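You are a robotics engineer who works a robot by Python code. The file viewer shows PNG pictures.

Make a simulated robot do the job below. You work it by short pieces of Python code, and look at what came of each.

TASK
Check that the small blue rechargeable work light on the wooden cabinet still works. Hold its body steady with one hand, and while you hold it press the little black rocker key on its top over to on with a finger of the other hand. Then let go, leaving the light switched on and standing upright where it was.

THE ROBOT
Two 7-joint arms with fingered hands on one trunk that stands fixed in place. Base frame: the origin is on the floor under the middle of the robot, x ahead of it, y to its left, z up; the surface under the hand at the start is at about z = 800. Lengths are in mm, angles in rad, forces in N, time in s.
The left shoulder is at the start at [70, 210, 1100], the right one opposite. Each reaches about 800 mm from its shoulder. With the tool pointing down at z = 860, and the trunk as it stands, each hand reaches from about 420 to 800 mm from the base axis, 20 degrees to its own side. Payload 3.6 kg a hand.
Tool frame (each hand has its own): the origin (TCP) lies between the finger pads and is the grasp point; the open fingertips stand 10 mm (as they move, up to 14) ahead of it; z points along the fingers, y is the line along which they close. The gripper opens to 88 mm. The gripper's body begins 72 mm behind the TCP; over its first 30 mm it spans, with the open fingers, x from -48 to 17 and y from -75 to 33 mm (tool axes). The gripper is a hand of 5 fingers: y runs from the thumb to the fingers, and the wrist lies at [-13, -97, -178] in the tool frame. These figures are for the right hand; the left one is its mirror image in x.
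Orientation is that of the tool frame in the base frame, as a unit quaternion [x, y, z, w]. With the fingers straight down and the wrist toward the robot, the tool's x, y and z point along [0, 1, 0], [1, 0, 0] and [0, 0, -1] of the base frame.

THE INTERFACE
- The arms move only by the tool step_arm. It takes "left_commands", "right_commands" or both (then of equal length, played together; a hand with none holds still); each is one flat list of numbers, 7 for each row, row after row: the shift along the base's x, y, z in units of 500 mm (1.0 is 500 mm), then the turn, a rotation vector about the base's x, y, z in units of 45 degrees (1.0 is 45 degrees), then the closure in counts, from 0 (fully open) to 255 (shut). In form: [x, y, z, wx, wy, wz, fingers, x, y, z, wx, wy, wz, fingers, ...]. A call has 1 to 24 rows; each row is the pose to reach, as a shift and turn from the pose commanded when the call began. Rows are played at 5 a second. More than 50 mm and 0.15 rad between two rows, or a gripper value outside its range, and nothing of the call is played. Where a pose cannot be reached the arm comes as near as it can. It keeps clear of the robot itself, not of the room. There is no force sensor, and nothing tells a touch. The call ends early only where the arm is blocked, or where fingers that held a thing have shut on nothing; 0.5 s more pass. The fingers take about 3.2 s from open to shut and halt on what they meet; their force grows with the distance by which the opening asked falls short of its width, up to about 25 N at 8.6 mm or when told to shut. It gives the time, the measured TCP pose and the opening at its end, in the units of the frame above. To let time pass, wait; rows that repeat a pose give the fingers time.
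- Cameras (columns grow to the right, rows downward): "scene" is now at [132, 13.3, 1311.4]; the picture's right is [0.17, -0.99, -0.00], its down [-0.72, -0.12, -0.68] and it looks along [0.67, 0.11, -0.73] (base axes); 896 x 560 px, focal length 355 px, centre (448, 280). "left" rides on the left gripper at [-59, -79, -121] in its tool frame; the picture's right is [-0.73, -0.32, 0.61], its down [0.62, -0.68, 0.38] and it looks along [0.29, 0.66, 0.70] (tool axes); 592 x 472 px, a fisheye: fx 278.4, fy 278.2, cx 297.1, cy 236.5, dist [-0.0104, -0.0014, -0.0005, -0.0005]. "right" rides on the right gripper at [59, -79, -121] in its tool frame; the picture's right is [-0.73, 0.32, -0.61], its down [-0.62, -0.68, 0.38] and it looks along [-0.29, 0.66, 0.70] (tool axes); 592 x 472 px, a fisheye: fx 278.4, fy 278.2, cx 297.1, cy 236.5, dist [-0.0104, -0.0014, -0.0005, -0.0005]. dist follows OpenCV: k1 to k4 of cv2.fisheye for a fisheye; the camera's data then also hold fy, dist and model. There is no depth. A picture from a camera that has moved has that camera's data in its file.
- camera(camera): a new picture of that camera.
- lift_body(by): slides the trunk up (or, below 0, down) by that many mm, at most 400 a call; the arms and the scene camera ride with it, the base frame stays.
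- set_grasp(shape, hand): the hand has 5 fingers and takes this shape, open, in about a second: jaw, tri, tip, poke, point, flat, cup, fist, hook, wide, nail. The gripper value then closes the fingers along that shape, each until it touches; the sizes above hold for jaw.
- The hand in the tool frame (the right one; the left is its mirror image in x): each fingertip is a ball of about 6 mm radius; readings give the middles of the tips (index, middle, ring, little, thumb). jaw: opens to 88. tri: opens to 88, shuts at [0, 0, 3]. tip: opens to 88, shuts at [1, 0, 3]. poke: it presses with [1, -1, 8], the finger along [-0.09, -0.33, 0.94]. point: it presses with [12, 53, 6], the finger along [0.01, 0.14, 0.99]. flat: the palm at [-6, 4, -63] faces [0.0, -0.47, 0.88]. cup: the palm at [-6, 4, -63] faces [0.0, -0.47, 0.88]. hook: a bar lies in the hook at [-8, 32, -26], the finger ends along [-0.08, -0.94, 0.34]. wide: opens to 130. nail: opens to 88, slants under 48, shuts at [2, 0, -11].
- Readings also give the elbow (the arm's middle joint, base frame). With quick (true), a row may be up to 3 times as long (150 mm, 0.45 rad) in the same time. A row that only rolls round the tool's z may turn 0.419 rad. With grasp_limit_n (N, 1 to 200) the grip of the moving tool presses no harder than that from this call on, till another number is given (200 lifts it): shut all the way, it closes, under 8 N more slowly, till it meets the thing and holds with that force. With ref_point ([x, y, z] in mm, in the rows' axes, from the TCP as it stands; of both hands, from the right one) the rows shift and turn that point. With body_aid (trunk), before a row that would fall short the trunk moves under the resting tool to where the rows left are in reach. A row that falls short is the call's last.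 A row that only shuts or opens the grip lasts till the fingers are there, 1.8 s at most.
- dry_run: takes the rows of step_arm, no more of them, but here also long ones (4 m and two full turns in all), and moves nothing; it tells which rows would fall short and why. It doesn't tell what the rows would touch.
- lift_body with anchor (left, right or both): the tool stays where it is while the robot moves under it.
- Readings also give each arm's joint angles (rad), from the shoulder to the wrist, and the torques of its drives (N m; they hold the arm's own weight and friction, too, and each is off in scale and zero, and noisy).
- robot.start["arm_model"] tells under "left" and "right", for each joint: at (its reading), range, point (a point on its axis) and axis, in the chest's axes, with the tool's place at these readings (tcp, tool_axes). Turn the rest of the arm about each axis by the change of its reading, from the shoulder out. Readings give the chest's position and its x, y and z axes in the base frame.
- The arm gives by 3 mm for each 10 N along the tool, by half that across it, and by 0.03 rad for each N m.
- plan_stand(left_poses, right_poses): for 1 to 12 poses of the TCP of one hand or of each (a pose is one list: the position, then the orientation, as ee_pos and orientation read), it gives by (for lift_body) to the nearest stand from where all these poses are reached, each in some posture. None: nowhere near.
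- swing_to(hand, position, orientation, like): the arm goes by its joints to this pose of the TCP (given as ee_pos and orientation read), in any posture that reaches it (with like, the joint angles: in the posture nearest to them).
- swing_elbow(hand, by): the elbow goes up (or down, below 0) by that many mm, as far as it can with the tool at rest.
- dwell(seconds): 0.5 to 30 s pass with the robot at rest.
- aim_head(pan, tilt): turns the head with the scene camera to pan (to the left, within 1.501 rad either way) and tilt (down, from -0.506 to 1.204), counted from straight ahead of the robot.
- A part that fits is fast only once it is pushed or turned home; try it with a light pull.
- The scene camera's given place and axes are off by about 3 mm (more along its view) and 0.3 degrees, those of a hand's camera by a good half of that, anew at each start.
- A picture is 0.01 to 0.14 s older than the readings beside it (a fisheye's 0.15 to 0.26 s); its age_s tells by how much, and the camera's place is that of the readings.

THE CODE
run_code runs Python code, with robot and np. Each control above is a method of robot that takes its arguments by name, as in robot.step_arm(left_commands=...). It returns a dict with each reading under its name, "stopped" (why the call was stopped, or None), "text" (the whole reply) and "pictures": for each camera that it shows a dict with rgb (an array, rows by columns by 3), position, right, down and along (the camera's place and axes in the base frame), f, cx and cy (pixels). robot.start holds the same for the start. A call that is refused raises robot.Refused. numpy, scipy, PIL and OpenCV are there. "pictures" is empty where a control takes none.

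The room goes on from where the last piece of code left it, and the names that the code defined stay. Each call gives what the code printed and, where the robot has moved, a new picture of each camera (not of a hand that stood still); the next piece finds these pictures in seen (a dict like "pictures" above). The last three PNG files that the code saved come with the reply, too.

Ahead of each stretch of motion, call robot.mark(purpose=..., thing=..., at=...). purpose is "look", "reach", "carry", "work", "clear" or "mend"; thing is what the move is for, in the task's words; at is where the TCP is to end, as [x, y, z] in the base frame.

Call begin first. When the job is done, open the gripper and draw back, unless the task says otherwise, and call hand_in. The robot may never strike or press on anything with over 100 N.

Request:
begin()

```text
The code runs in /workdir/runs/start0.
time: 0.0
left_ee_pos: [489.7, 240.9, 1202.7]
left_orientation: [0.707, 0.708, 0.0, 0.0]
left_grip_width: 88.0
left_shape: jaw
left_fingertips: [[-5.0, 48.6, 1.7], [8.8, 50.3, 2.4], [23.1, 50.2, 0.5], [35.8, 47.2, -15.9], [0.3, -50.1, 1.2]]
left_joint angles: [-0.236, 2.388, 0.702, 1.754, 2.018, -1.173, 0.691]
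left_joint torques: [8.41, 4.98, 4.47, -3.77, -0.25, 0.44, 0.05]
left_elbow: [146.3, 408.2, 1321.7]
right_ee_pos: [536.3, -187.4, 1051.9]
right_orientation: [0.707, 0.707, -0.001, 0.0]
right_grip_width: 87.9
right_shape: jaw
right_fingertips: [[4.9, 48.6, 2.1], [-9.2, 50.0, 2.9], [-23.0, 49.3, 0.4], [-36.2, 48.3, -16.3], [0.0, -49.4, 1.2]]
right_joint angles: [1.916, 0.902, -1.574, 1.925, 1.309, -1.412, 1.044]
right_joint torques: [14.74, -1.52, 5.43, -0.96, -0.44, 0.17, -0.02]
right_elbow: [268.3, -434.6, 1172.1]
trunk travel left (down, up): [-636.0, 304.0]
chest position: [2.7, 0.8, 1100.1]
chest axes: [[1.0, -0.0002, -0.0024], [0.0002, 1.0, 0.0], [0.0024, 0.0, 1.0]]
head pan, tilt: [0.166, 0.815]
at 0 s; pictures: scene, right, left
```

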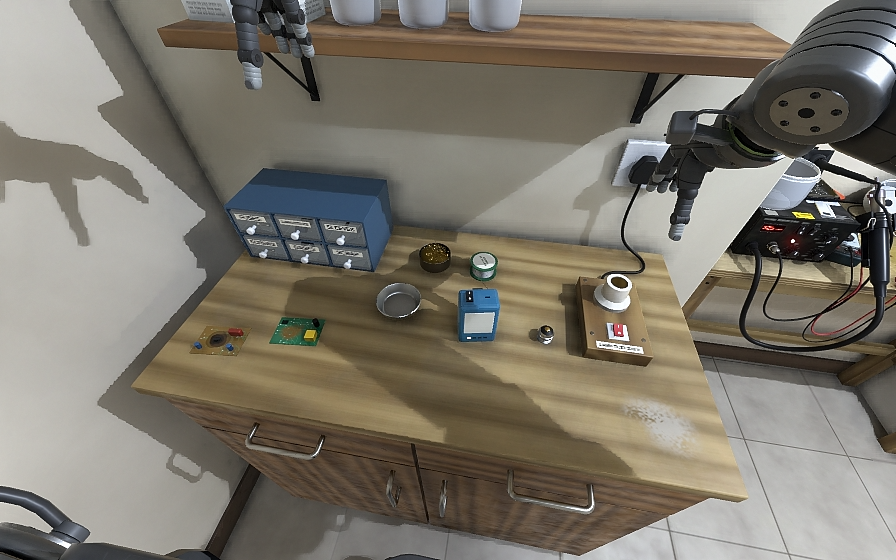

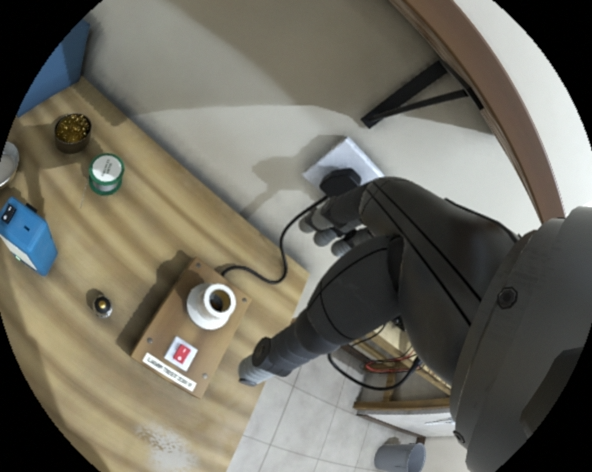

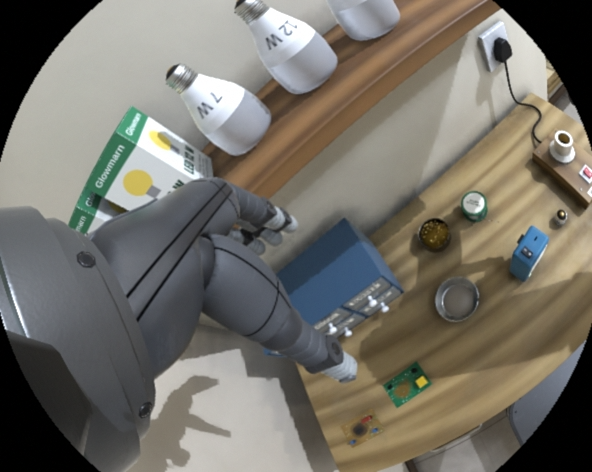

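```python
from PIL import Image
import cv2
S=robot.start
print(S.keys())
for k,p in S['pictures'].items():
    print(k,{a:b for a,b in p.items() if a!='rgb'})
print(S['arm_model'])
def crop(p,box,s,name):
    im=Image.fromarray(p['rgb']).crop(box); im=im.resize((int(im.width*s),int(im.height*s)),Image.BICUBIC); im.save(name)
crop(S['pictures']['scene'],(438,270,518,355),12,'a.png')
crop(S['pictures']['right'],(0,185,80,285),10,'b.png')
crop(S['pictures']['left'],(490,210,570,295),10,'c.png')
```

```text
dict_keys(['stopped', 'text', 'time', 'left_ee_pos', 'left_orientation', 'left_grip_width', 'left_shape', 'left_fingertips', 'left_joint angles', 'left_joint torques', 'left_elbow', 'right_ee_pos', 'right_orientation', 'right_grip_width', 'right_shape', 'right_fingertips', 'right_joint angles', 'right_joint torques', 'right_elbow', 'trunk travel left (down, up)', 'chest position', 'chest axes', 'head pan, tilt', 'pictures', 'arm_model'])
scene {'position': array([ 132. ,   13.3, 1311.4]), 'right': array([ 1.655e-01, -9.862e-01, -4.000e-04]), 'down': array([-0.7197, -0.1206, -0.6837]), 'along': array([ 0.6743,  0.1135, -0.7297]), 'f': 354.7, 'cx': 448.0, 'cy': 280.0, 'age_s': 0.043}
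right {'position': array([ 458.3, -128.6, 1172.2]), 'right': array([ 0.3236, -0.7262,  0.6065]), 'down': array([-0.6823, -0.6232, -0.3821]), 'along': array([ 0.6555, -0.2901, -0.6973]), 'f': 278.4, 'cx': 297.1, 'cy': 236.5, 'fy': 278.2, 'dist': array([-0.0104, -0.0014, -0.0005, -0.0005]), 'model': 'fisheye', 'age_s': 0.162}
left {'position': array([ 409.4,  181.3, 1323.6]), 'right': array([-0.3238, -0.7266, -0.6059]), 'down': array([-0.6824,  0.623 , -0.3824]), 'along': array([ 0.6553,  0.2897, -0.6976]), 'f': 278.4, 'cx': 297.1, 'cy': 236.5, 'fy': 278.2, 'dist': array([-0.0104, -0.0014, -0.0005, -0.0005]), 'model': 'fisheye', 'age_s': 0.155}
{'left': {'at': [-0.23475, 2.38674, 0.70145, 1.75423, 2.01778, -1.17251, 0.6915], 'range': [[-1.15192, 2.96706], [-0.40143, 2.56563], [-2.56563, 2.56563], [0.03491, 2.51327], [-2.86234, 2.86234], [-1.41372, 1.41372], [-3.00197, 3.00197]], 'point': [[67.3, 142.3, 0.3], [67.3, 210.2, 0.3], [82.7, 273.3, 65.6], [143.4, 406.7, 225.2], [227.2, 369.1, 258.1], [385.7, 252.8, 282.0], [419.0, 252.9, 238.2]], 'axis': [[0.0, -1.0, 0.0], [0.9731, 0.0, -0.2302], [-0.1677, -0.6851, -0.7089], [0.5074, 0.5565, -0.6579], [-0.8004, 0.5872, -0.1207], [-0.5071, -0.7706, -0.386], [-0.6051, -0.0006, 0.7962]], 'slides': [False, False, False, False, False, False, False], 'tcp': [483.4, 240.3, 104.6], 'tool_axes': [[-0.0008, 1.0, 0.0001], [1.0, 0.0008, 0.0041], [0.0041, 0.0001, -1.0]]}, 'right': {'at': [1.91585, 0.90216, -1.57411, 1.92545, 1.30952, -1.41215, 1.04423], 'range': [[-1.15192, 2.96706], [-0.40143, 2.56563], [-2.56563, 2.56563], [0.03491, 2.51327], [-2.86234, 2.86234], [-1.41372, 1.41372], [-3.00197, 3.00197]], 'point': [[67.3, -142.4, 0.3], [67.3, -210.3, 0.3], [121.0, -282.5, 19.7], [267.6, -433.0, 72.8], [336.7, -368.6, 97.4], [433.8, -199.5,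 132.0], [467.1, -199.5, 88.2]], 'axis': [[0.0, -1.0, 0.0], [0.3406, 0.0, -0.9402], [0.5829, -0.7846, 0.2111], [-0.3381, 0.0021, 0.9411], [0.4904, 0.8539, 0.1743], [0.6886, -0.5023, 0.523], [0.6049, 0.0001, -0.7963]], 'slides': [False, False, False, False, False, False, False], 'tcp': [531.4, -186.9, -45.5], 'tool_axes': [[-0.0004, 1.0, -0.0001], [1.0, 0.0004, 0.0038], [0.0038, -0.0001, -1.0]]}}
at 0 s; pictures: a.png, b.png, c.png
```

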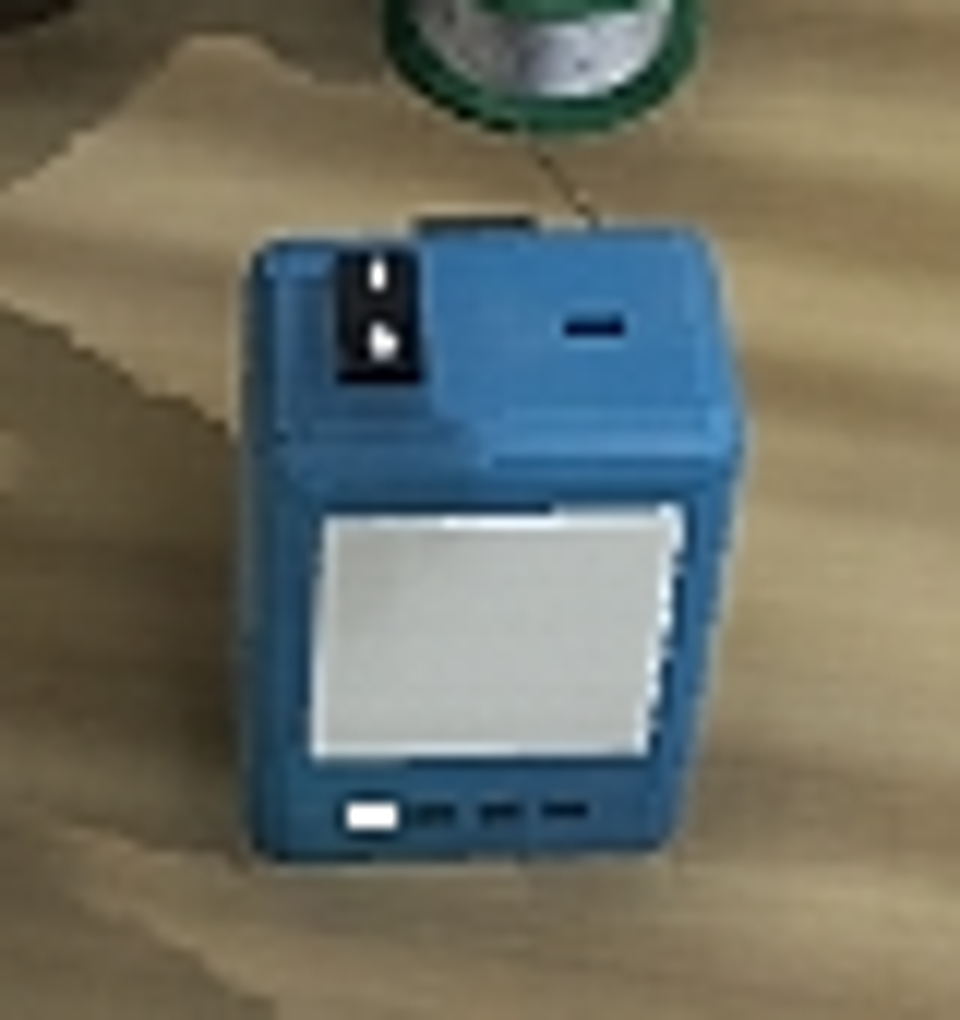

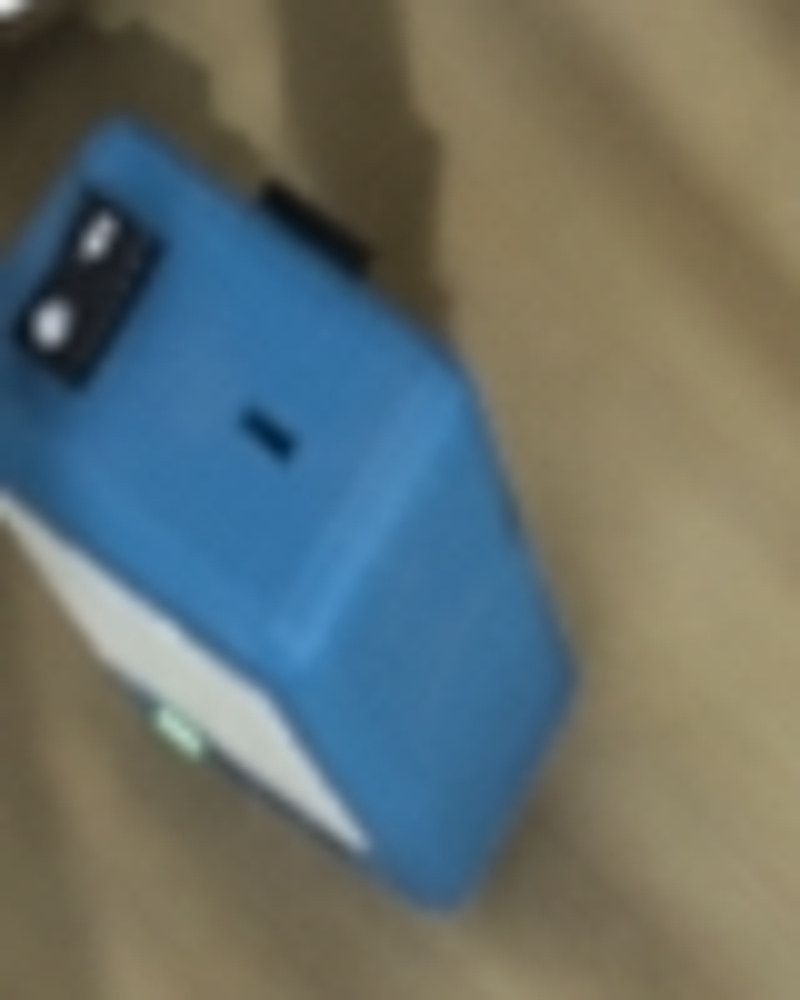

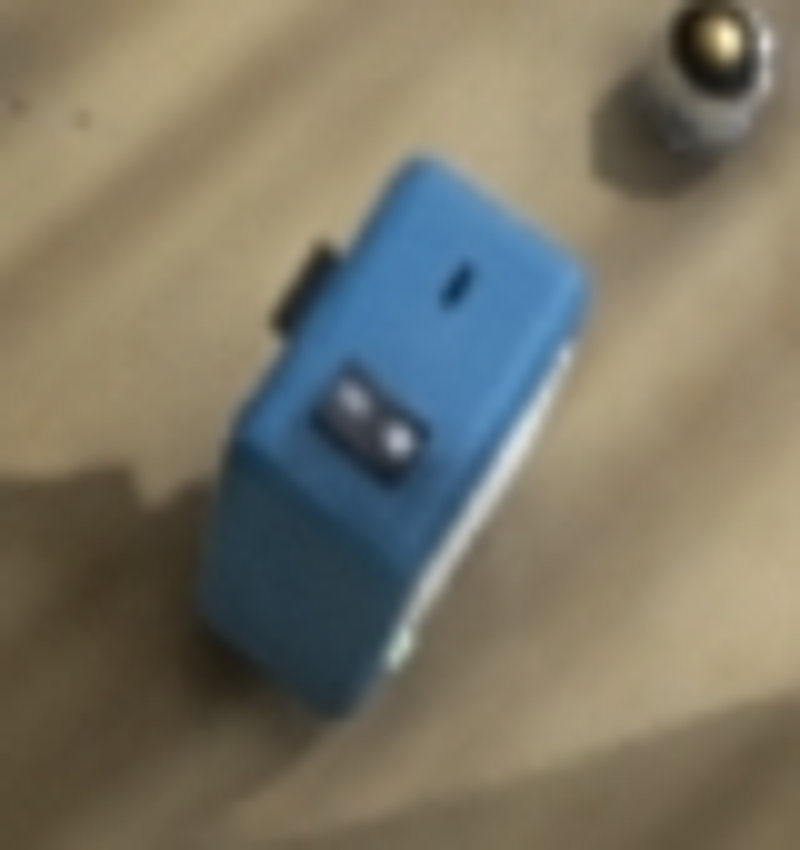

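```python
from scipy.spatial.transform import Rotation as R
from scipy.optimize import least_squares
np.set_printoptions(precision=2,suppress=True,linewidth=150)
def axes(p):
    M=np.array([p['right'],p['down'],p['along']]).T
    u,s,vt=np.linalg.svd(M); return u@vt
def ray(p,u,v):
    x=(u-p['cx'])/p['f']; y=(v-p['cy'])/p.get('fy',p['f'])
    if p.get('model')=='fisheye':
        td=np.hypot(x,y); k=p['dist']; t=td
        for i in range(20): t=td/(1+k[0]*t**2+k[1]*t**4+k[2]*t**6+k[3]*t**8)
        d=np.array([np.sin(t)*x/td,np.sin(t)*y/td,np.cos(t)])
    else: d=np.array([x,y,1.])
    d=axes(p)@d; return np.array(p['position'],float),d/np.linalg.norm(d)
def proj(p,X):
    c=(np.atleast_2d(X)-p['position'])@axes(p)
    if p.get('model')=='fisheye':
        r=np.hypot(c[:,0],c[:,1]); t=np.arctan2(r,c[:,2]); k=p['dist']
        td=t*(1+k[0]*t**2+k[1]*t**4+k[2]*t**6+k[3]*t**8)
        x=c[:,0]/r*td;y=c[:,1]/r*td
    else: x=c[:,0]/c[:,2];y=c[:,1]/c[:,2]
    return np.c_[p['cx']+p['f']*x,p['cy']+p.get('fy',p['f'])*y]
def tri(obs):
    A=np.zeros((3,3));b=np.zeros(3);rs=[ray(*o) for o in obs]
    for o,d in rs:
        M=np.eye(3)-np.outer(d,d);A+=M;b+=M@o
    X=np.linalg.solve(A,b)
    return X,[round(float(np.linalg.norm(np.cross(X-o,d))),1) for o,d in rs]
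def onz(p,u,v,z):
    o,d=ray(p,u,v); return o+d*(z-o[2])/d[2]
P=S['pictures']; sc,rc,lc=P['scene'],P['right'],P['left']
a=lambda u,v:(sc,438+u/12-.5,270+v/12-.5)
b=lambda u,v:(rc,u/10-.5,185+v/10-.5)
c=lambda u,v:(lc,490+u/10-.5,210+v/10-.5)
for n,o in dict(I=[a(378,272),b(99,235),c(350,398)],O=[a(383,342),b(49,324),c(397,440)],usb=[a(594,325),b(268,435),c(458,285)],led=[a(372,815),b(178,732),c(402,648)],
  lensTR=[a(682,510),b(270,697),c(572,345)],lensBR=[a(645,752),b(368,850)],lensBL=[a(314,757),b(105,660)],
  topFR=[a(725,445),b(295,650),c(585,280)],topBR=[a(700,235),b(455,370),c(420,158)],topBL=[a(262,245),b(120,125),c(240,440)],topFL=[a(275,460),c(410,575)]).items():
    print(n,*tri(o))
print('bulb',tri([(sc,546,329),(rc,102,305),(lc,562,213.5)]))
print('spool',tri([(sc,484,260),(rc,107,168),(lc,474,203)]))
print('brass',tri([(sc,434.5,253),(rc,72,128),(lc,434,233)]))
print('holder',tri([(sc,619,283),(rc,219,300),(lc,564,139)]))
print('red switch',tri([(sc,618,329),(rc,181,353),(lc,587,173)]))
print('table corner',tri([(sc,664,254),(rc,310,274),(lc,530,93)]))
for z in (795,800,805):
    print(z,onz(*a(255,860),z),onz(*a(675,855),z),onz(*b(445,915),z),onz(*b(580,680),z),onz(*c(200,610),z),onz(*c(340,720),z))
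for n,uv in dict(dish=(399,303),bulb=(546,338),fl=(133,387),fr=(747,498),testerFL=(583,357),testerFR=(648,366),testerBL=(577,288)).items(): print(n,onz(sc,*uv,800))
```

```text
I [489.96  42.   904.45] [1.7, 1.8, 0.1]
O [480.15  40.05 902.61] [1.8, 1.7, 0.2]
usb [491.62  13.73 897.52] [1.5, 1.7, 0.4]
led [466.08  36.22 818.72] [1.7, 1.9, 0.2]
lensTR [474.2   -0.01 883.77] [1.3, 2.0, 0.8]
lensBR [474.4    0.5  830.22] [1.8, 1.8]
lensBL [464.6   44.54 832.38] [1.6, 1.6]
topFR [478.19  -4.23 894.29] [2.1, 2.9, 1.1]
topBR [511.1    2.51 895.97] [2.4, 2.5, 0.3]
topBL [500.11  57.39 894.72] [0.9, 1.7, 0.9]
topFL [464.64  49.91 894.01] [0.5, 0.5]
bulb (array([498.78, -90.23, 826.53]), [1.4, 1.7, 1.2])
spool (array([638.8 ,  28.37, 833.79]), [1.4, 2.2, 1.3])
brass (array([648.22, 128.22, 829.22]), [1.5, 1.9, 0.4])
holder (array([ 578.57, -200.68,  873.92]), [2.5, 3.3, 0.9])
red switch (array([ 507.66, -199.9 ,  838.04]), [2.5, 2.1, 0.6])
table corner (array([ 763.93, -347.91,  790.36]), [4.4, 2.8, 2.2])
795 [470.22  51.56 795.  ] [481.01  -7.66 795.  ] [478.71   1.07 795.  ] [515.29   7.16 795.  ] [501.18  55.59 795.  ] [466.92  47.27 795.  ]
800 [466.95  51.18 800.  ] [477.63  -7.46 800.  ] [478.43  -0.65 800.  ] [514.53   5.37 800.  ] [500.31  56.78 800.  ] [466.38  48.54 800.  ]
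805 [463.67  50.81 805.  ] [474.25  -7.26 805.  ] [478.16  -2.37 805.  ] [513.78   3.57 805.  ] [499.44  57.97 805.  ] [465.83  49.81 805.  ]
dish [531.56 173.12 800.  ]
bulb [497.99 -95.29 800.  ]
fl [301.51 534.15 800.  ]
fr [ 297.16 -338.79  800.  ]
testerFL [ 470.32 -154.42  800.  ]
testerFR [ 470.63 -256.09  800.  ]
testerBL [ 624.85 -156.82  800.  ]
at 0 s; pictures: none, as the robot has not moved
```

```python
print('clip',tri([a(415,222),b(270,182),c(275,325)]),tri([a(535,220),b(372,255),c(325,243)]))
print('shelf bulbs',tri([(sc,355,14),(lc,243,126)]),tri([(sc,423,16),(lc,309,65)]),tri([(sc,494,20),(lc,373,14)]))
print('bracket foot R',tri([(sc,635,123),(rc,366,124)]))
for z in (1180,1200,1220): print(z,onz(sc,158,29,z),onz(sc,770,58,z),onz(sc,750,23,z))
AM=S['arm_model']
def fk(h,q,chest=np.array([2.7,.8,1100.1])):
    m=AM[h];T=np.eye(4);pts=[]
    for i in range(7):
        p=np.array(m['point'][i]);ax=np.array(m['axis'][i]);ax=ax/np.linalg.norm(ax)
        pts.append(T[:3,:3]@p+T[:3,3]+chest)
        Ri=R.from_rotvec(ax*(q[i]-m['at'][i])).as_matrix();Ti=np.eye(4);Ti[:3,:3]=Ri;Ti[:3,3]=p-Ri@p;T=T@Ti
    return T[:3,:3]@np.array(m['tcp'])+T[:3,3]+chest,R.from_matrix(T[:3,:3]@np.array(m['tool_axes']).T),np.array(pts)
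yaw=np.radians(11.5);C=np.array([488.5,26,0]);U=np.array([np.cos(yaw),np.sin(yaw),0]);V=np.array([-np.sin(yaw),np.cos(yaw),0]);Z=np.array([0,0,1.])
def Rright(t):
    t=np.radians(t);z=V*np.cos(t)-Z*np.sin(t);y=U;return R.from_matrix(np.c_[np.cross(y,z),y,z])
Rdown=R.from_matrix(np.array([[0,1,0],[1,0,0],[0,0,-1.]]).T)
def Rleft(yw,pitch):
    return R.from_euler('z',yw,degrees=True)*R.from_euler('y',-pitch,degrees=True)*Rdown
def rows(p0,R0,poses,g):
    out=[]
    for i,(p,Rr) in enumerate(poses):
        out+=list((np.array(p)-p0)/500)+list((Rr*R0.inv()).as_rotvec()/(np.pi/4))+[g[i] if hasattr(g,'__len__') else g]
    return [float(x) for x in out]
def ease(n):
    t=np.arange(1,n+1)/n; return t*t*(3-2*t)
def line(p0,R0,p1,R1,n):
    w=(R1*R0.inv()).as_rotvec()
    return [(p0+(p1-p0)*s,R.from_rotvec(w*s)*R0) for s in ease(n)]
def pose(st,h): return np.array(st[h+'_ee_pos'],float),R.from_quat(st[h+'_orientation'])
pr,Rr=pose(S,'right');pl,Rl=pose(S,'left')
for t in (20,30,40):
    Rg=Rright(t);G=C-17*V+870*Z;pre=G-Rg.apply([0,0,65])
    ps=line(pr,Rr,pre,Rg,14)+line(pre,Rg,G,Rg,5)
    print(t,robot.dry_run(right_commands=rows(pr,Rr,ps,0))['text'])
for yw,pt in ((-30,0),(-45,0),(-60,0),(-45,10),(-60,10)):
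    Rp=Rleft(yw,pt);T=np.array([491,42,904])-Rp.apply([-12,53,6]);pre=T+[0,20,70]
    ps=line(pl,Rl,pre,Rp,14)+line(pre,Rp,T,Rp,5)
    print(yw,pt,robot.dry_run(left_commands=rows(pl,Rl,ps,0))['text'])
```

```text
clip (array([510.18,  39.01, 891.62]), [1.3, 1.7, 0.7]) (array([513.91,  23.21, 890.99]), [1.3, 1.7, 0.4])
shelf bulbs (array([ 687.02,  230.9 , 1210.11]), [2.1, 2.1]) (array([ 679.  ,  136.62, 1212.58]), [2.2, 2.2]) (array([ 677.43,   44.93, 1213.13]), [3.8, 3.8])
bracket foot R (array([ 738.58, -185.25, 1072.52]), [1.1, 1.1])
1180 [ 692.89  551.12 1180.  ] [ 686.52 -293.91 1180.  ] [ 880.57 -344.47 1180.  ]
1200 [ 607.52  469.26 1200.  ] [ 602.12 -247.15 1200.  ] [ 766.63 -290.02 1200.  ]
1220 [ 522.15  387.4  1220.  ] [ 517.72 -200.39 1220.  ] [ 652.69 -235.56 1220.  ]
20 every row is in reach
right fingertips at the last pose, as now bent (base frame): [[538.0, 23.0, 875.0], [540.0, 20.0, 861.0], [542.0, 12.0, 849.0], [543.0, -7.0, 843.0], [442.0, 1.0, 871.0]]
30 every row is in reach
right fingertips at the last pose, as now bent (base frame): [[538.0, 24.0, 874.0], [540.0, 18.0, 862.0], [542.0, 9.0, 851.0], [544.0, -12.0, 848.0], [442.0, 1.0, 870.0]]
40 every row is in reach
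right fingertips at the last pose, as now bent (base frame): [[538.0, 24.0, 874.0], [541.0, 16.0, 862.0], [543.0, 5.0, 853.0], [545.0, -15.0, 854.0], [442.0, 1.0, 870.0]]
-30 0 every row is in reach
left fingertips at the last pose, as now bent (base frame): [[489.0, 50.0, 908.0], [497.0, 61.0, 907.0], [504.0, 73.0, 910.0], [509.0, 86.0, 926.0], [406.0, 103.0, 909.0]]
-45 0 every row is in reach
left fingertips at the last pose, as now bent (base frame): [[491.0, 49.0, 908.0], [502.0, 58.0, 907.0], [512.0, 68.0, 910.0], [520.0, 79.0, 926.0], [425.0, 123.0, 909.0]]
-60 0 every row is in reach
left fingertips at the last pose, as now bent (base frame): [[493.0, 48.0, 908.0], [506.0, 55.0, 907.0], [518.0, 62.0, 910.0], [528.0, 70.0, 926.0], [448.0, 137.0, 909.0]]
-45 10 every row is in reach
left fingertips at the last pose, as now bent (base frame): [[491.0, 50.0, 908.0], [502.0, 59.0, 907.0], [511.0, 69.0, 910.0], [517.0, 82.0, 925.0], [425.0, 122.0, 891.0]]
-60 10 every row is in reach
left fingertips at the last pose, as now bent (base frame): [[493.0, 49.0, 908.0], [506.0, 55.0, 907.0], [518.0, 62.0, 910.0], [526.0, 73.0, 925.0], [449.0, 136.0, 891.0]]
at 0 s; pictures: scene
```

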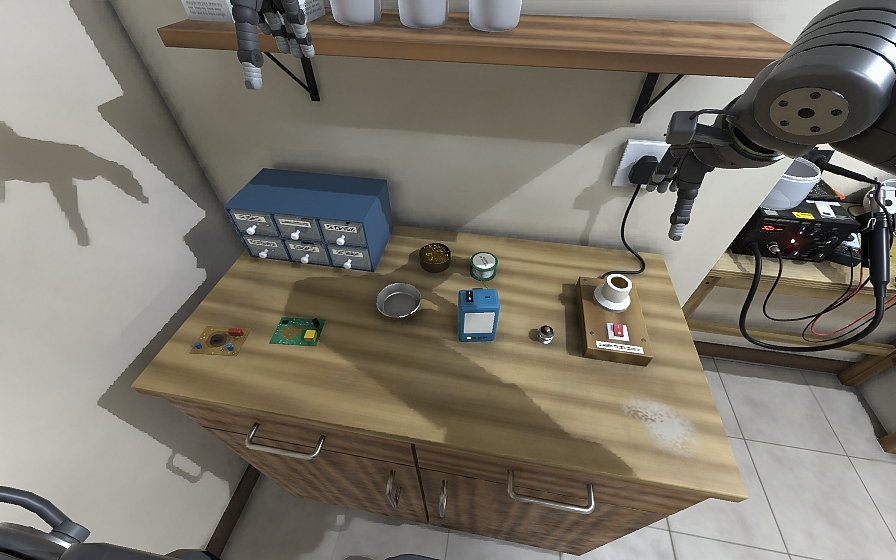

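```python
Rg=Rright(28);G=C-18*V+868*Z;preR=G-Rg.apply([0,0,55])
Rp=Rleft(-45,0);TIP=np.array([-12,53,6.]);T=np.array([491,42,904])-Rp.apply(TIP);preL=T+[-3,12,55]
robot.mark(purpose="reach",thing="rocker key of the blue work light",at=[float(x) for x in preL])
st=robot.set_grasp(shape='point',hand='left');print(st['left_fingertips'],st['left_grip_width'])
robot.mark(purpose="reach",thing="blue work light",at=[float(x) for x in preR])
n=14
st=robot.step_arm(left_commands=rows(pl,Rl,line(pl,Rl,preL,Rp,n),0),right_commands=rows(pr,Rr,line(pr,Rr,preR,Rg,n),0))
print(st['text']);print(preL,preR,Rp.as_quat(),Rg.as_quat())
```

```text
[[-10.1, 53.9, -0.4], [7.9, -5.6, -42.9], [20.6, -8.2, -47.5], [32.4, -9.1, -52.4], [-15.3, 27.9, -22.7]] 0.1
time: 5.7
left_ee_pos: [456.6, 100.0, 965.8]
left_orientation: [0.924, 0.382, -0.001, -0.001]
left_grip_width: 0.1
left_shape: point
left_fingertips: [[-10.7, 52.9, 0.2], [8.1, -5.5, -47.7], [21.2, -8.7, -52.6], [31.5, -8.1, -56.1], [-15.2, 25.9, -23.5]]
left_joint angles: [-0.757, 2.396, 0.763, 2.176, 1.597, -0.532, 0.576]
left_joint torques: [11.47, 2.03, 5.07, -1.96, -0.08, 0.39, 0.02]
left_elbow: [252.4, 402.7, 1261.0]
right_ee_pos: [501.8, -39.6, 894.5]
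right_orientation: [0.544, 0.663, 0.325, -0.399]
right_grip_width: 87.9
right_shape: jaw
right_fingertips: [[4.9, 48.6, 2.1], [-9.2, 50.0, 2.9], [-23.0, 49.3, 0.4], [-36.2, 48.3, -16.3], [0.0, -49.4, 1.2]]
right_joint angles: [1.248, 0.946, -1.599, 1.925, 1.543, -0.19, 0.988]
right_joint torques: [14.89, 1.14, 5.33, 1.75, -0.01, 0.57, 0.01]
right_elbow: [260.1, -443.2, 1034.4]
left joints allow a turn about the tool's z of: [1.571, -1.047]
right joints allow a turn about the tool's z of: [0.0, 0.0]
trunk travel left (down, up): [-636.0, 304.0]
chest position: [2.9, 0.7, 1100.5]
chest axes: [[1.0, 0.0, -0.0026], [0.0, 1.0, 0.0001], [0.0026, -0.0001, 1.0]]
head pan, tilt: [0.166, 0.815]
[459.01  99.96 965.  ] [501.77 -39.23 893.82] [0.92 0.38 0.   0.  ] [ 0.54  0.66  0.33 -0.4 ]
at 6 s; pictures: scene, right, left
```

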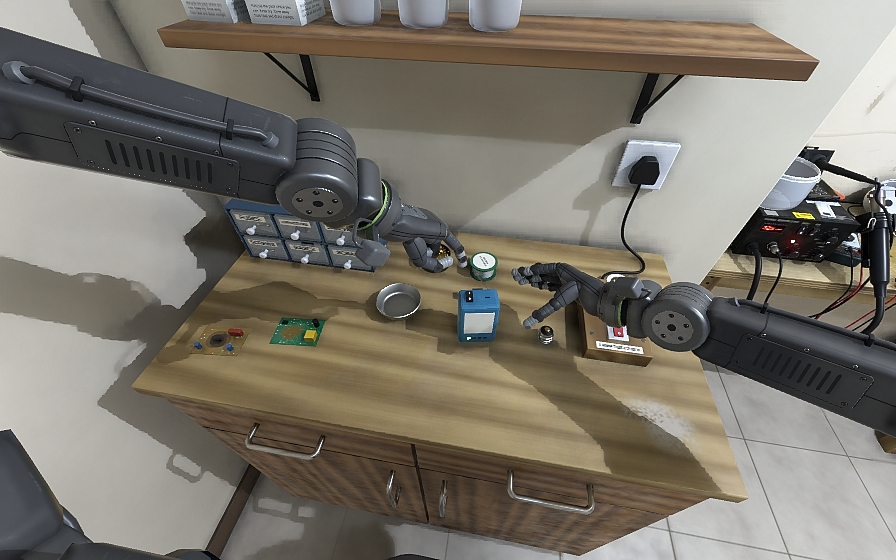

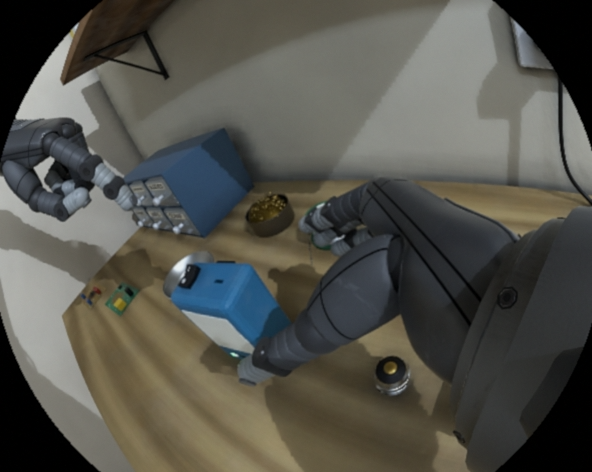

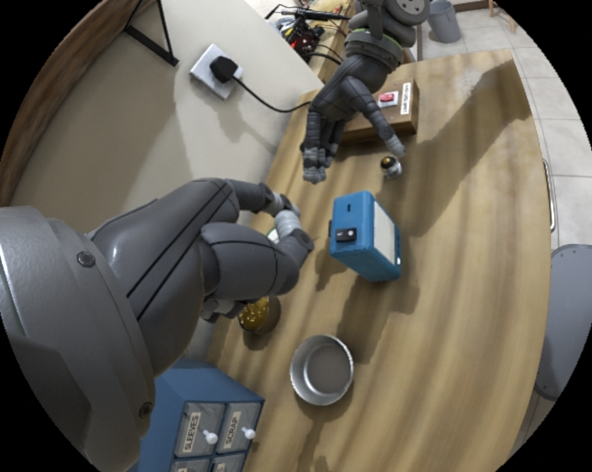

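```python
P1=dict(seen);st1=st
crop(P1['scene'],(425,235,545,355),8,'a.png')
crop(P1['right'],(160,245,300,375),7,'b.png')
crop(P1['left'],(315,182,415,292),9,'c.png')
```

```text
at 6 s; pictures: a.png, b.png, c.png
```

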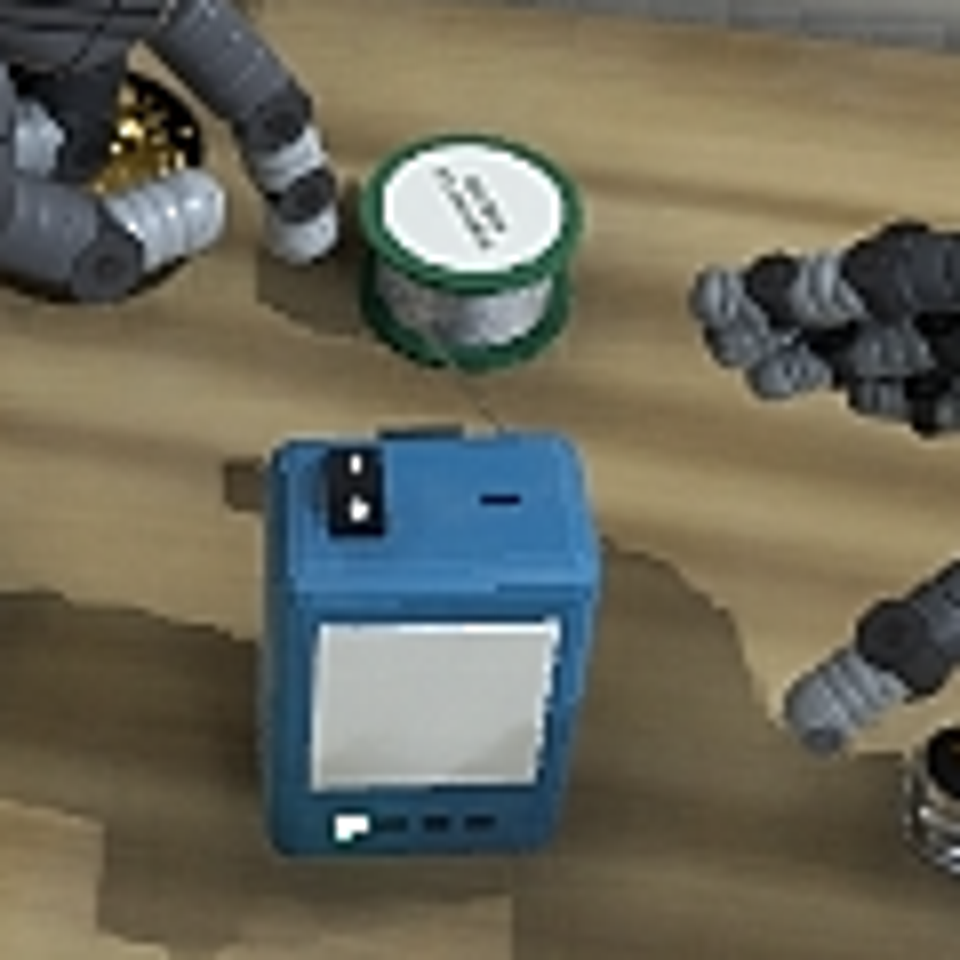

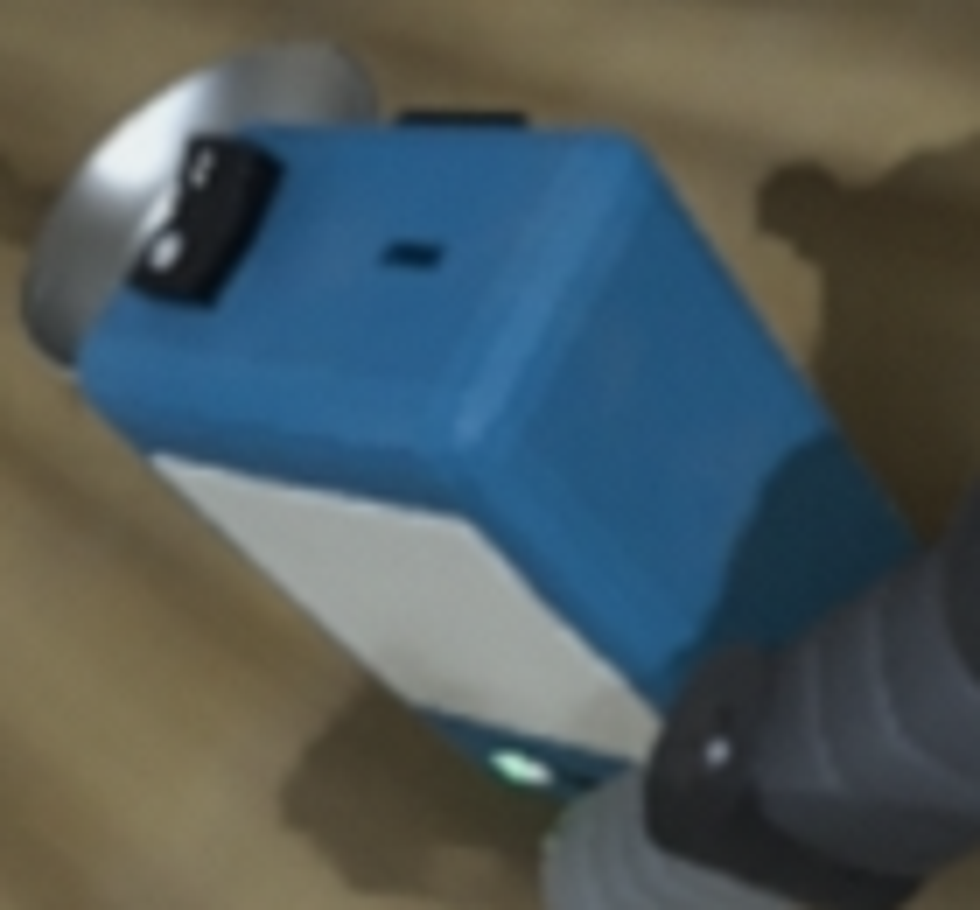

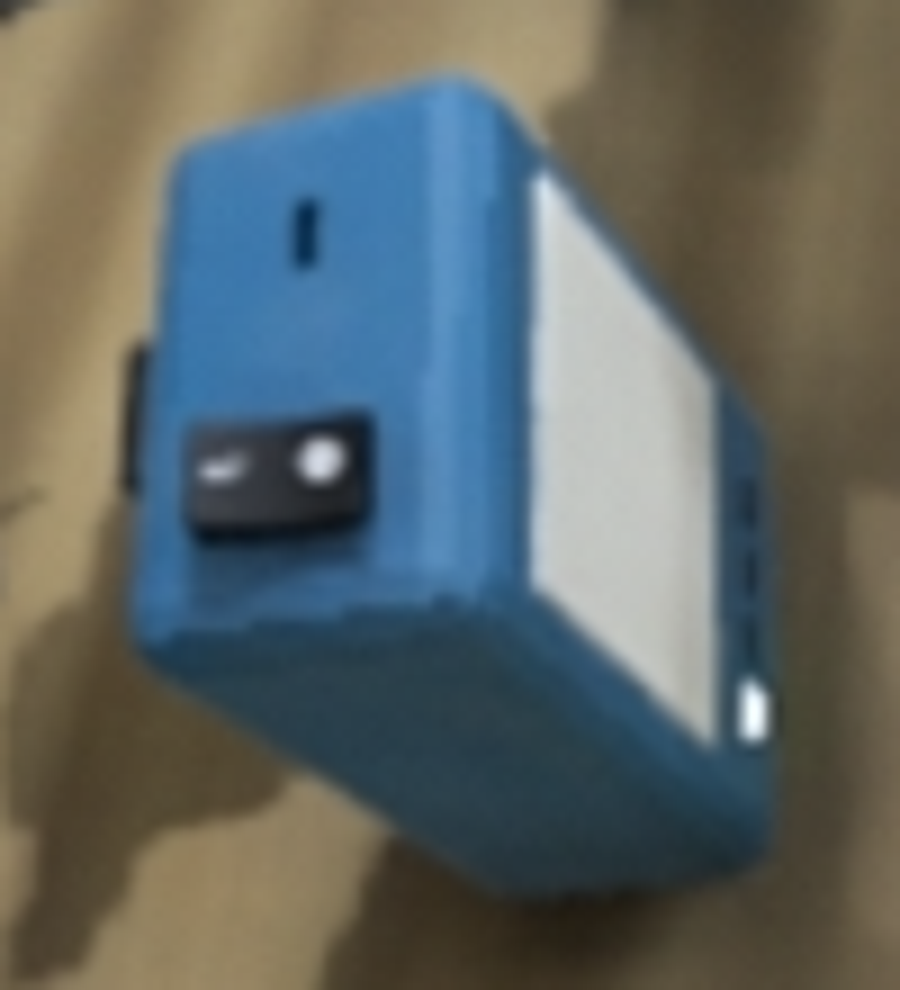

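```python
a1=lambda u,v:(P1['scene'],425+u/8-.5,235+v/8-.5)
b1=lambda u,v:(P1['right'],160+u/7-.5,245+v/7-.5)
c1=lambda u,v:(P1['left'],315+u/9-.5,182+v/9-.5)
OBS=dict(I=[a(378,272),b(99,235),c(350,398),b1(203,167),c1(222,467)],O=[a(383,342),b(49,324),c(397,440),b1(165,250),c1(321,460)],
 usb=[a(594,325),b(268,435),c(458,285),b1(412,255),c1(307,233)],led=[a(372,815),b(178,732),c(402,648),b1(521,768),c1(753,712)],
 lensTR=[a(682,510),b(270,697),c(572,345),b1(469,521),c1(538,170)],lensTL=[a(327,518),b1(148,455),c1(532,582)],lensBR=[a(645,752),b(368,850),c1(717,380)],lensBL=[a(314,757),b(105,660),b1(418,707),c1(715,752)],
 clipL=[a(415,222),b(270,182),c(275,325),b1(402,113),c1(122,492)],clipR=[a(535,220),b(372,255),c(325,243),b1(527,113),c1(128,345)],
 bulb=[(sc,545.8,328.2),(rc,102,305),c(719,40),(P1['right'],390.5,368),(P1['left'],386,161)])
loc=lambda X:np.array([(X-C)@U,(X-C)@V,X[2]])
for n,o in OBS.items():
    X,e=tri(o);print(n,X,loc(X),e, tri([x for x in o if x[0] is not sc])[0])
# bundle: per-camera mount correction
def cname(p):
    for D in PICS:
        for k in D:
            if D[k] is p: return k
PICS=[P,P1]
def corr(p,x):
    M=axes(p);q=dict(p);q['position']=p['position']+M@x[:3];M2=M@R.from_rotvec(x[3:]).as_matrix();q['right'],q['down'],q['along']=M2.T;return q
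names=list(OBS);ci=dict(scene=0,right=1,left=2)
sig=np.array([[2,2,4,.004,.004,.004],[1.3,1.3,2,.0025,.0025,.0025],[1.3,1.3,2,.0025,.0025,.0025]])
def res(x):
    cx=x[:18].reshape(3,6);r=list((cx/sig).ravel())
    for i,n in enumerate(names):
        for p,u,v in OBS[n]:
            r+=list((proj(corr(p,cx[ci[cname(p)]]),x[18+3*i:21+3*i])[0]-[u,v])/.6)
    return r
sol=least_squares(res,np.r_[np.zeros(18),np.ravel([tri(OBS[n])[0] for n in names])],x_scale='jac')
CX=sol.x[:18].reshape(3,6);print(CX*[1,1,1,57,57,57],np.std(sol.fun))
PT={n:sol.x[18+3*i:21+3*i] for i,n in enumerate(names)}
for n in names: print(n,PT[n],loc(PT[n]))
def tips(st,h):
    p,Rr=pose(st,h);return p+Rr.apply(np.array(st[h+'_fingertips']))
print(tips(st,'left'))
def over(p,box,s,name,balls=(),pts=(),segs=()):
    im=np.array(Image.fromarray(p['rgb']).crop(box).resize((int((box[2]-box[0])*s),int((box[3]-box[1])*s)),Image.BICUBIC))
    f=lambda X:tuple(int(round(t)) for t in (proj(p,X)[0]+.5-box[:2])*s)
    for X in balls:
        d=X-p['position'];e1=np.cross(d,[0,0,1]);e1/=np.linalg.norm(e1);e2=np.cross(d,e1);e2/=np.linalg.norm(e2)
        cv2.polylines(im,[np.array([f(X+6*(np.cos(t)*e1+np.sin(t)*e2)) for t in np.linspace(0,6.28,24)])],True,(255,0,0),1)
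    for X in pts: cv2.drawMarker(im,f(X),(255,255,0),cv2.MARKER_CROSS,10,1)
    for A,B in segs: cv2.polylines(im,[np.array([f(A+(B-A)*t) for t in np.linspace(0,1,10)])],False,(0,255,0),1)
    Image.fromarray(im).save(name)
import itertools
def boxsegs(u0,u1,v0,v1,z0,z1):
    cs=list(itertools.product((u0,u1),(v0,v1),(z0,z1)))
    W=lambda c:C+c[0]*U+c[1]*V+c[2]*Z
    return [(W(x),W(y)) for x,y in itertools.combinations(cs,2) if sum(i!=j for i,j in zip(x,y))==1]
sg=boxsegs(-19,20,-30,30,800,897)
B=np.r_[tips(st,'left'),tips(st,'right')]
over(corr(P1['scene'],CX[0]),(425,235,545,355),8,'a.png',B,PT.values(),sg)
over(corr(P1['right'],CX[1]),(50,160,350,400),3.6,'b.png',B,PT.values(),sg)
over(corr(P1['left'],CX[2]),(255,132,415,292),6,'c.png',B,PT.values(),sg)
```

```text
I [490.17  42.01 904.48] [  4.82  15.36 904.48] [1.8, 1.7, 0.3, 0.2, 0.4] [490.36  42.35 904.94]
O [480.5   40.09 902.62] [ -5.03  15.4  902.62] [2.0, 1.6, 0.3, 0.4, 0.7] [480.72  40.44 903.15]
usb [491.98  13.67 897.4 ] [  0.95 -12.77 897.4 ] [1.6, 1.6, 0.5, 0.4, 0.5] [492.17  13.88 897.91]
led [466.36  36.13 818.75] [-19.68  14.34 818.75] [1.9, 1.8, 0.4, 0.3, 1.0] [466.57  36.4  819.46]
lensTR [474.55  -0.11 883.87] [-18.87 -22.81 883.87] [1.6, 1.8, 1.1, 0.3, 0.9] [474.74   0.12 884.39]
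lensTL [464.98  44.21 884.82] [-19.42  22.54 884.82] [1.5, 0.6, 1.2] [465.37  44.78 885.35]
lensBR [474.15  -0.02 831.66] [-19.25 -22.63 831.66] [1.9, 1.8, 0.7] [474.47   0.45 833.67]
lensBL [465.08  44.67 831.56] [-19.23  22.96 831.56] [1.6, 1.7, 0.7, 0.9] [465.32  45.19 831.72]
clipL [510.69  39.28 891.41] [ 24.39   8.58 891.41] [1.7, 1.3, 1.2, 0.6, 0.9] [510.84  39.67 891.72]
clipR [514.75  23.08 890.75] [ 25.14  -8.1  890.75] [1.6, 1.5, 1.2, 1.1, 1.1] [514.93  23.27 891.24]
bulb [500.29 -90.55 825.51] [ -11.69 -116.56  825.51] [0.9, 1.5, 0.8, 1.8, 1.6] [500.33 -90.63 825.99]
[[-0.17 -0.75 -1.45  0.09  0.03 -0.01]
 [-0.01  0.6   2.51  0.04 -0.09 -0.28]
 [ 0.99 -0.61  1.14  0.04  0.   -0.03]] 0.40875004780253055
I [490.49  40.99 903.94] [  4.94  14.29 903.94]
O [480.97  39.07 902.04] [ -4.77  14.31 902.04]
usb [492.36  12.69 897.06] [  1.13 -13.81 897.06]
led [466.85  35.06 818.84] [-19.41  13.2  818.84]
lensTR [475.14  -1.07 883.73] [-18.49 -23.86 883.73]
lensTL [465.42  43.61 884.82] [-19.11  21.85 884.82]
lensBR [474.51  -1.24 831.69] [-19.14 -23.9  831.69]
lensBL [465.42  43.54 831.32] [-19.12  21.79 831.32]
clipL [511.05  38.49 890.95] [ 24.59   7.75 890.95]
clipR [515.27  22.06 890.38] [ 25.44  -9.19 890.38]
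bulb [500.68 -91.14 825.91] [ -11.42 -117.22  825.91]
[[ 486.38   54.99  965.47]
 [ 458.58  109.56 1013.51]
 [ 465.6   121.07 1018.4 ]
 [ 473.33  127.92 1021.89]
 [ 464.19   70.9   989.25]]
at 6 s; pictures: a.png, b.png, c.png
```

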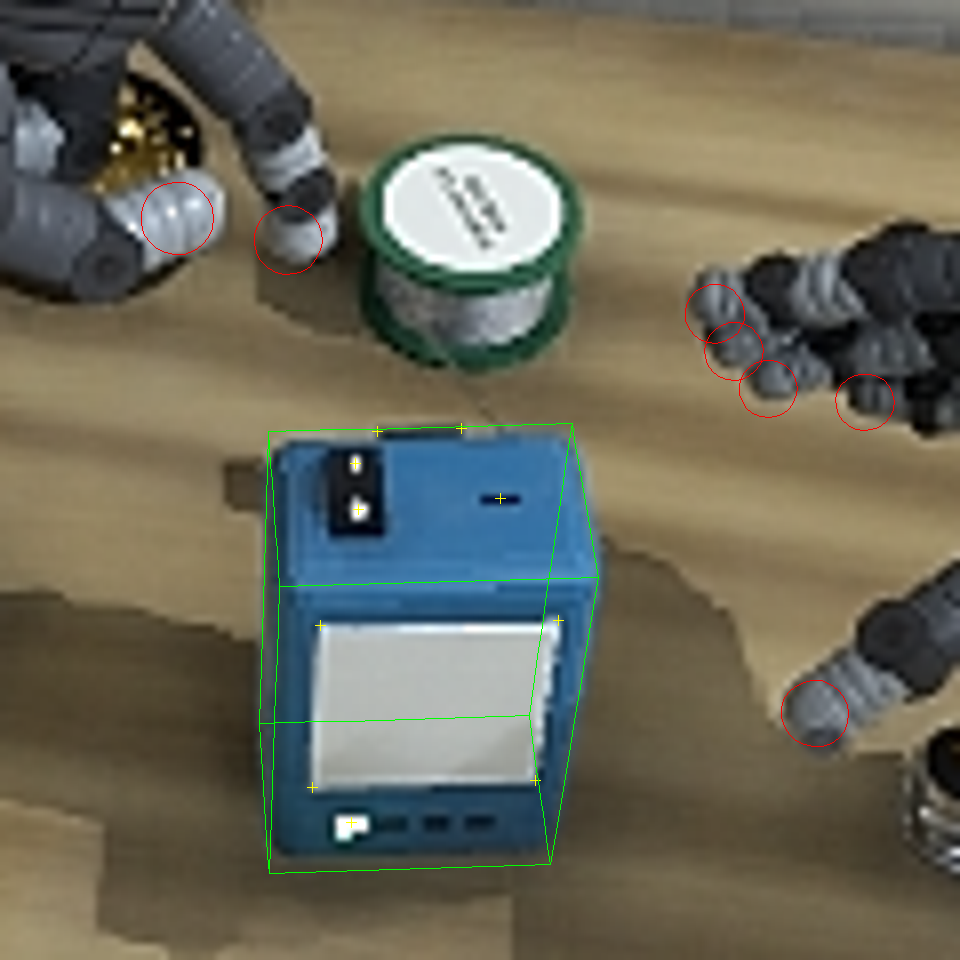

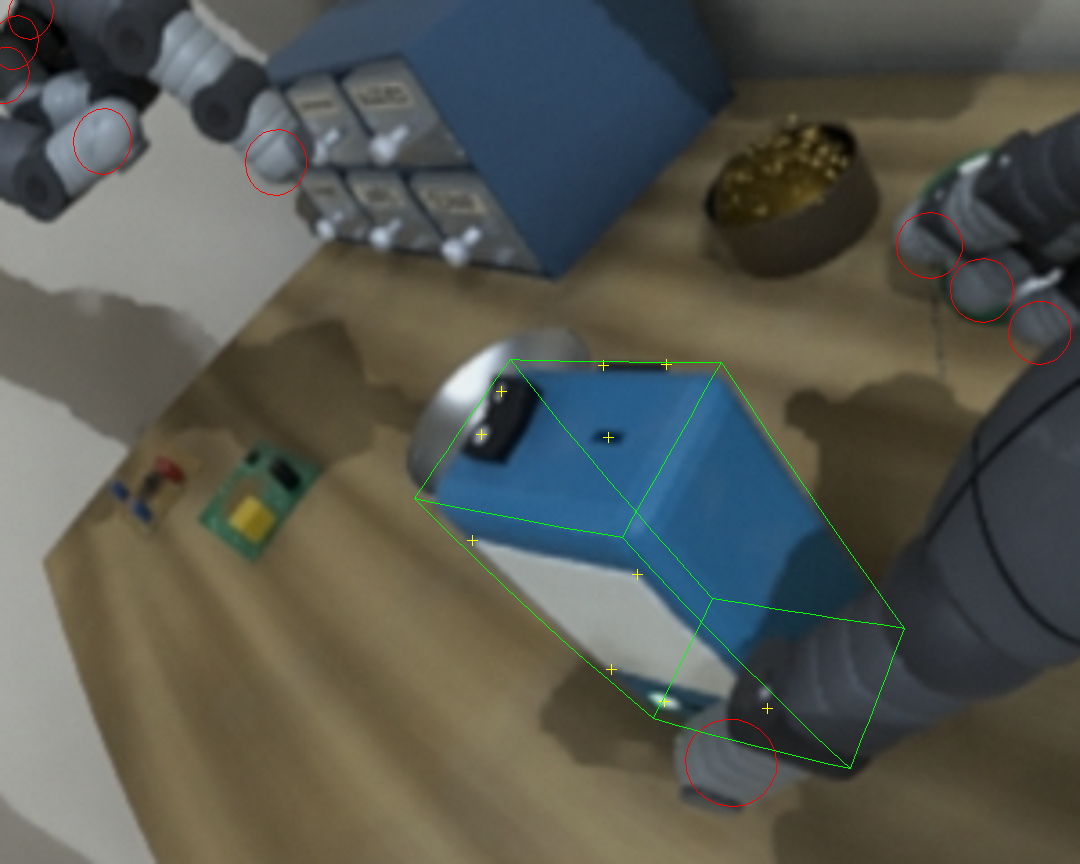

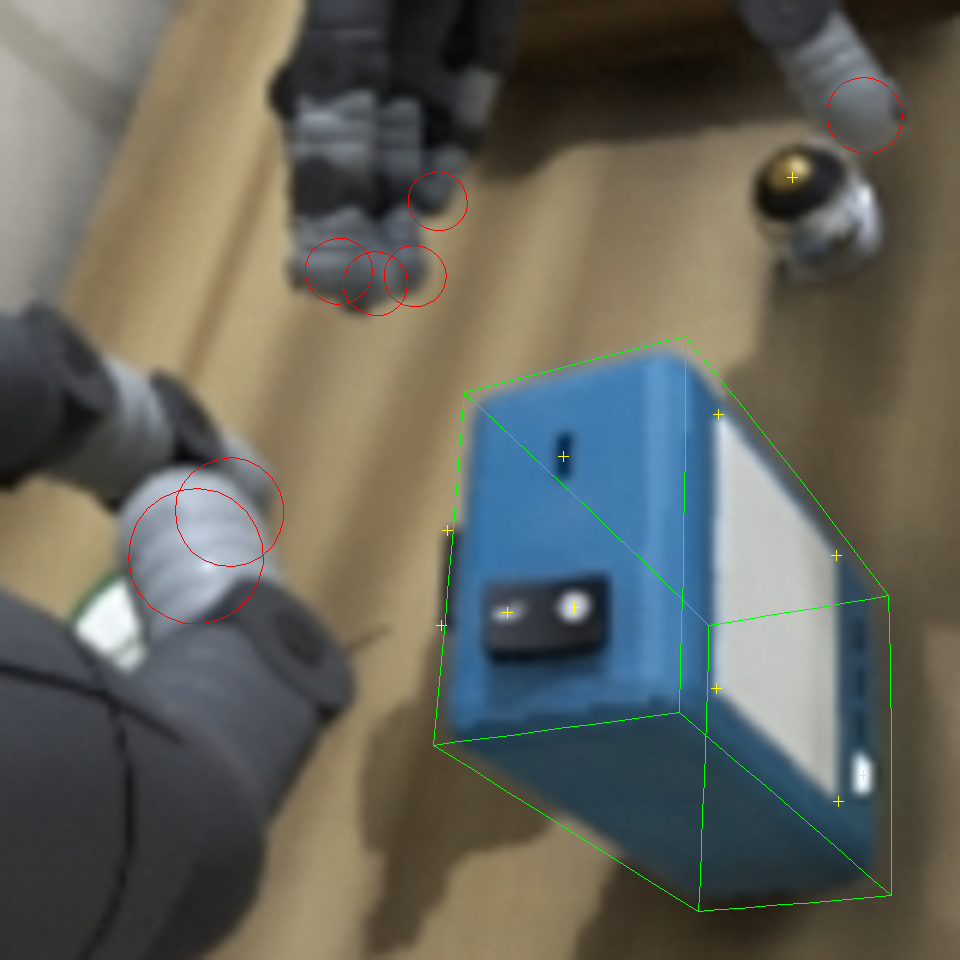

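```python
Rg2=Rright(21);G=C-0.5*U-19.5*V+868*Z
robot.mark(purpose="reach",thing="body of the blue work light",at=[float(x) for x in G])
ps=line(preR,Rg,G,Rg2,7)+[(G,Rg2)]
g=[5,12,22,35,50,65,80,255]
st=robot.step_arm(right_commands=rows(preR,Rg,ps,g),grasp_limit_n=12)
print(st['text'],G)
```

```text
time: 9.3
left_ee_pos: [456.7, 100.1, 965.7]
left_orientation: [0.924, 0.382, -0.002, -0.001]
left_grip_width: 0.1
left_shape: point
left_fingertips: [[-10.7, 52.9, 0.2], [8.1, -5.5, -47.7], [21.2, -8.7, -52.6], [31.5, -8.1, -56.1], [-15.2, 25.9, -23.5]]
left_joint angles: [-0.757, 2.396, 0.763, 2.175, 1.599, -0.532, 0.576]
left_joint torques: [10.93, 2.69, 5.01, -2.07, -0.11, 0.42, 0.03]
left_elbow: [249.2, 405.6, 1259.7]
right_ee_pos: [490.5, 9.1, 869.2]
right_orientation: [0.522, 0.639, 0.356, -0.438]
right_grip_width: 34.7
right_shape: jaw
right_fingertips: [[5.2, 23.4, 3.0], [-8.9, 24.2, 4.1], [-22.7, 23.0, -0.4], [-35.3, 19.2, -10.0], [0.9, -24.5, 2.6]]
right_joint angles: [1.044, 0.822, -1.487, 1.874, 1.279, -0.115, 1.192]
right_joint torques: [13.41, 1.03, 5.13, 2.23, -0.11, 0.54, -0.05]
right_elbow: [270.6, -416.6, 983.1]
right joints allow a turn about the tool's z of: [2.443, -1.745]
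trunk travel left (down, up): [-636.0, 304.0]
chest position: [2.9, 0.8, 1100.5]
chest axes: [[1.0, 0.0, -0.0027], [0.0, 1.0, 0.0], [0.0027, 0.0, 1.0]]
head pan, tilt: [0.166, 0.815] [491.9    6.79 868.  ]
at 9 s; pictures: scene, right
```

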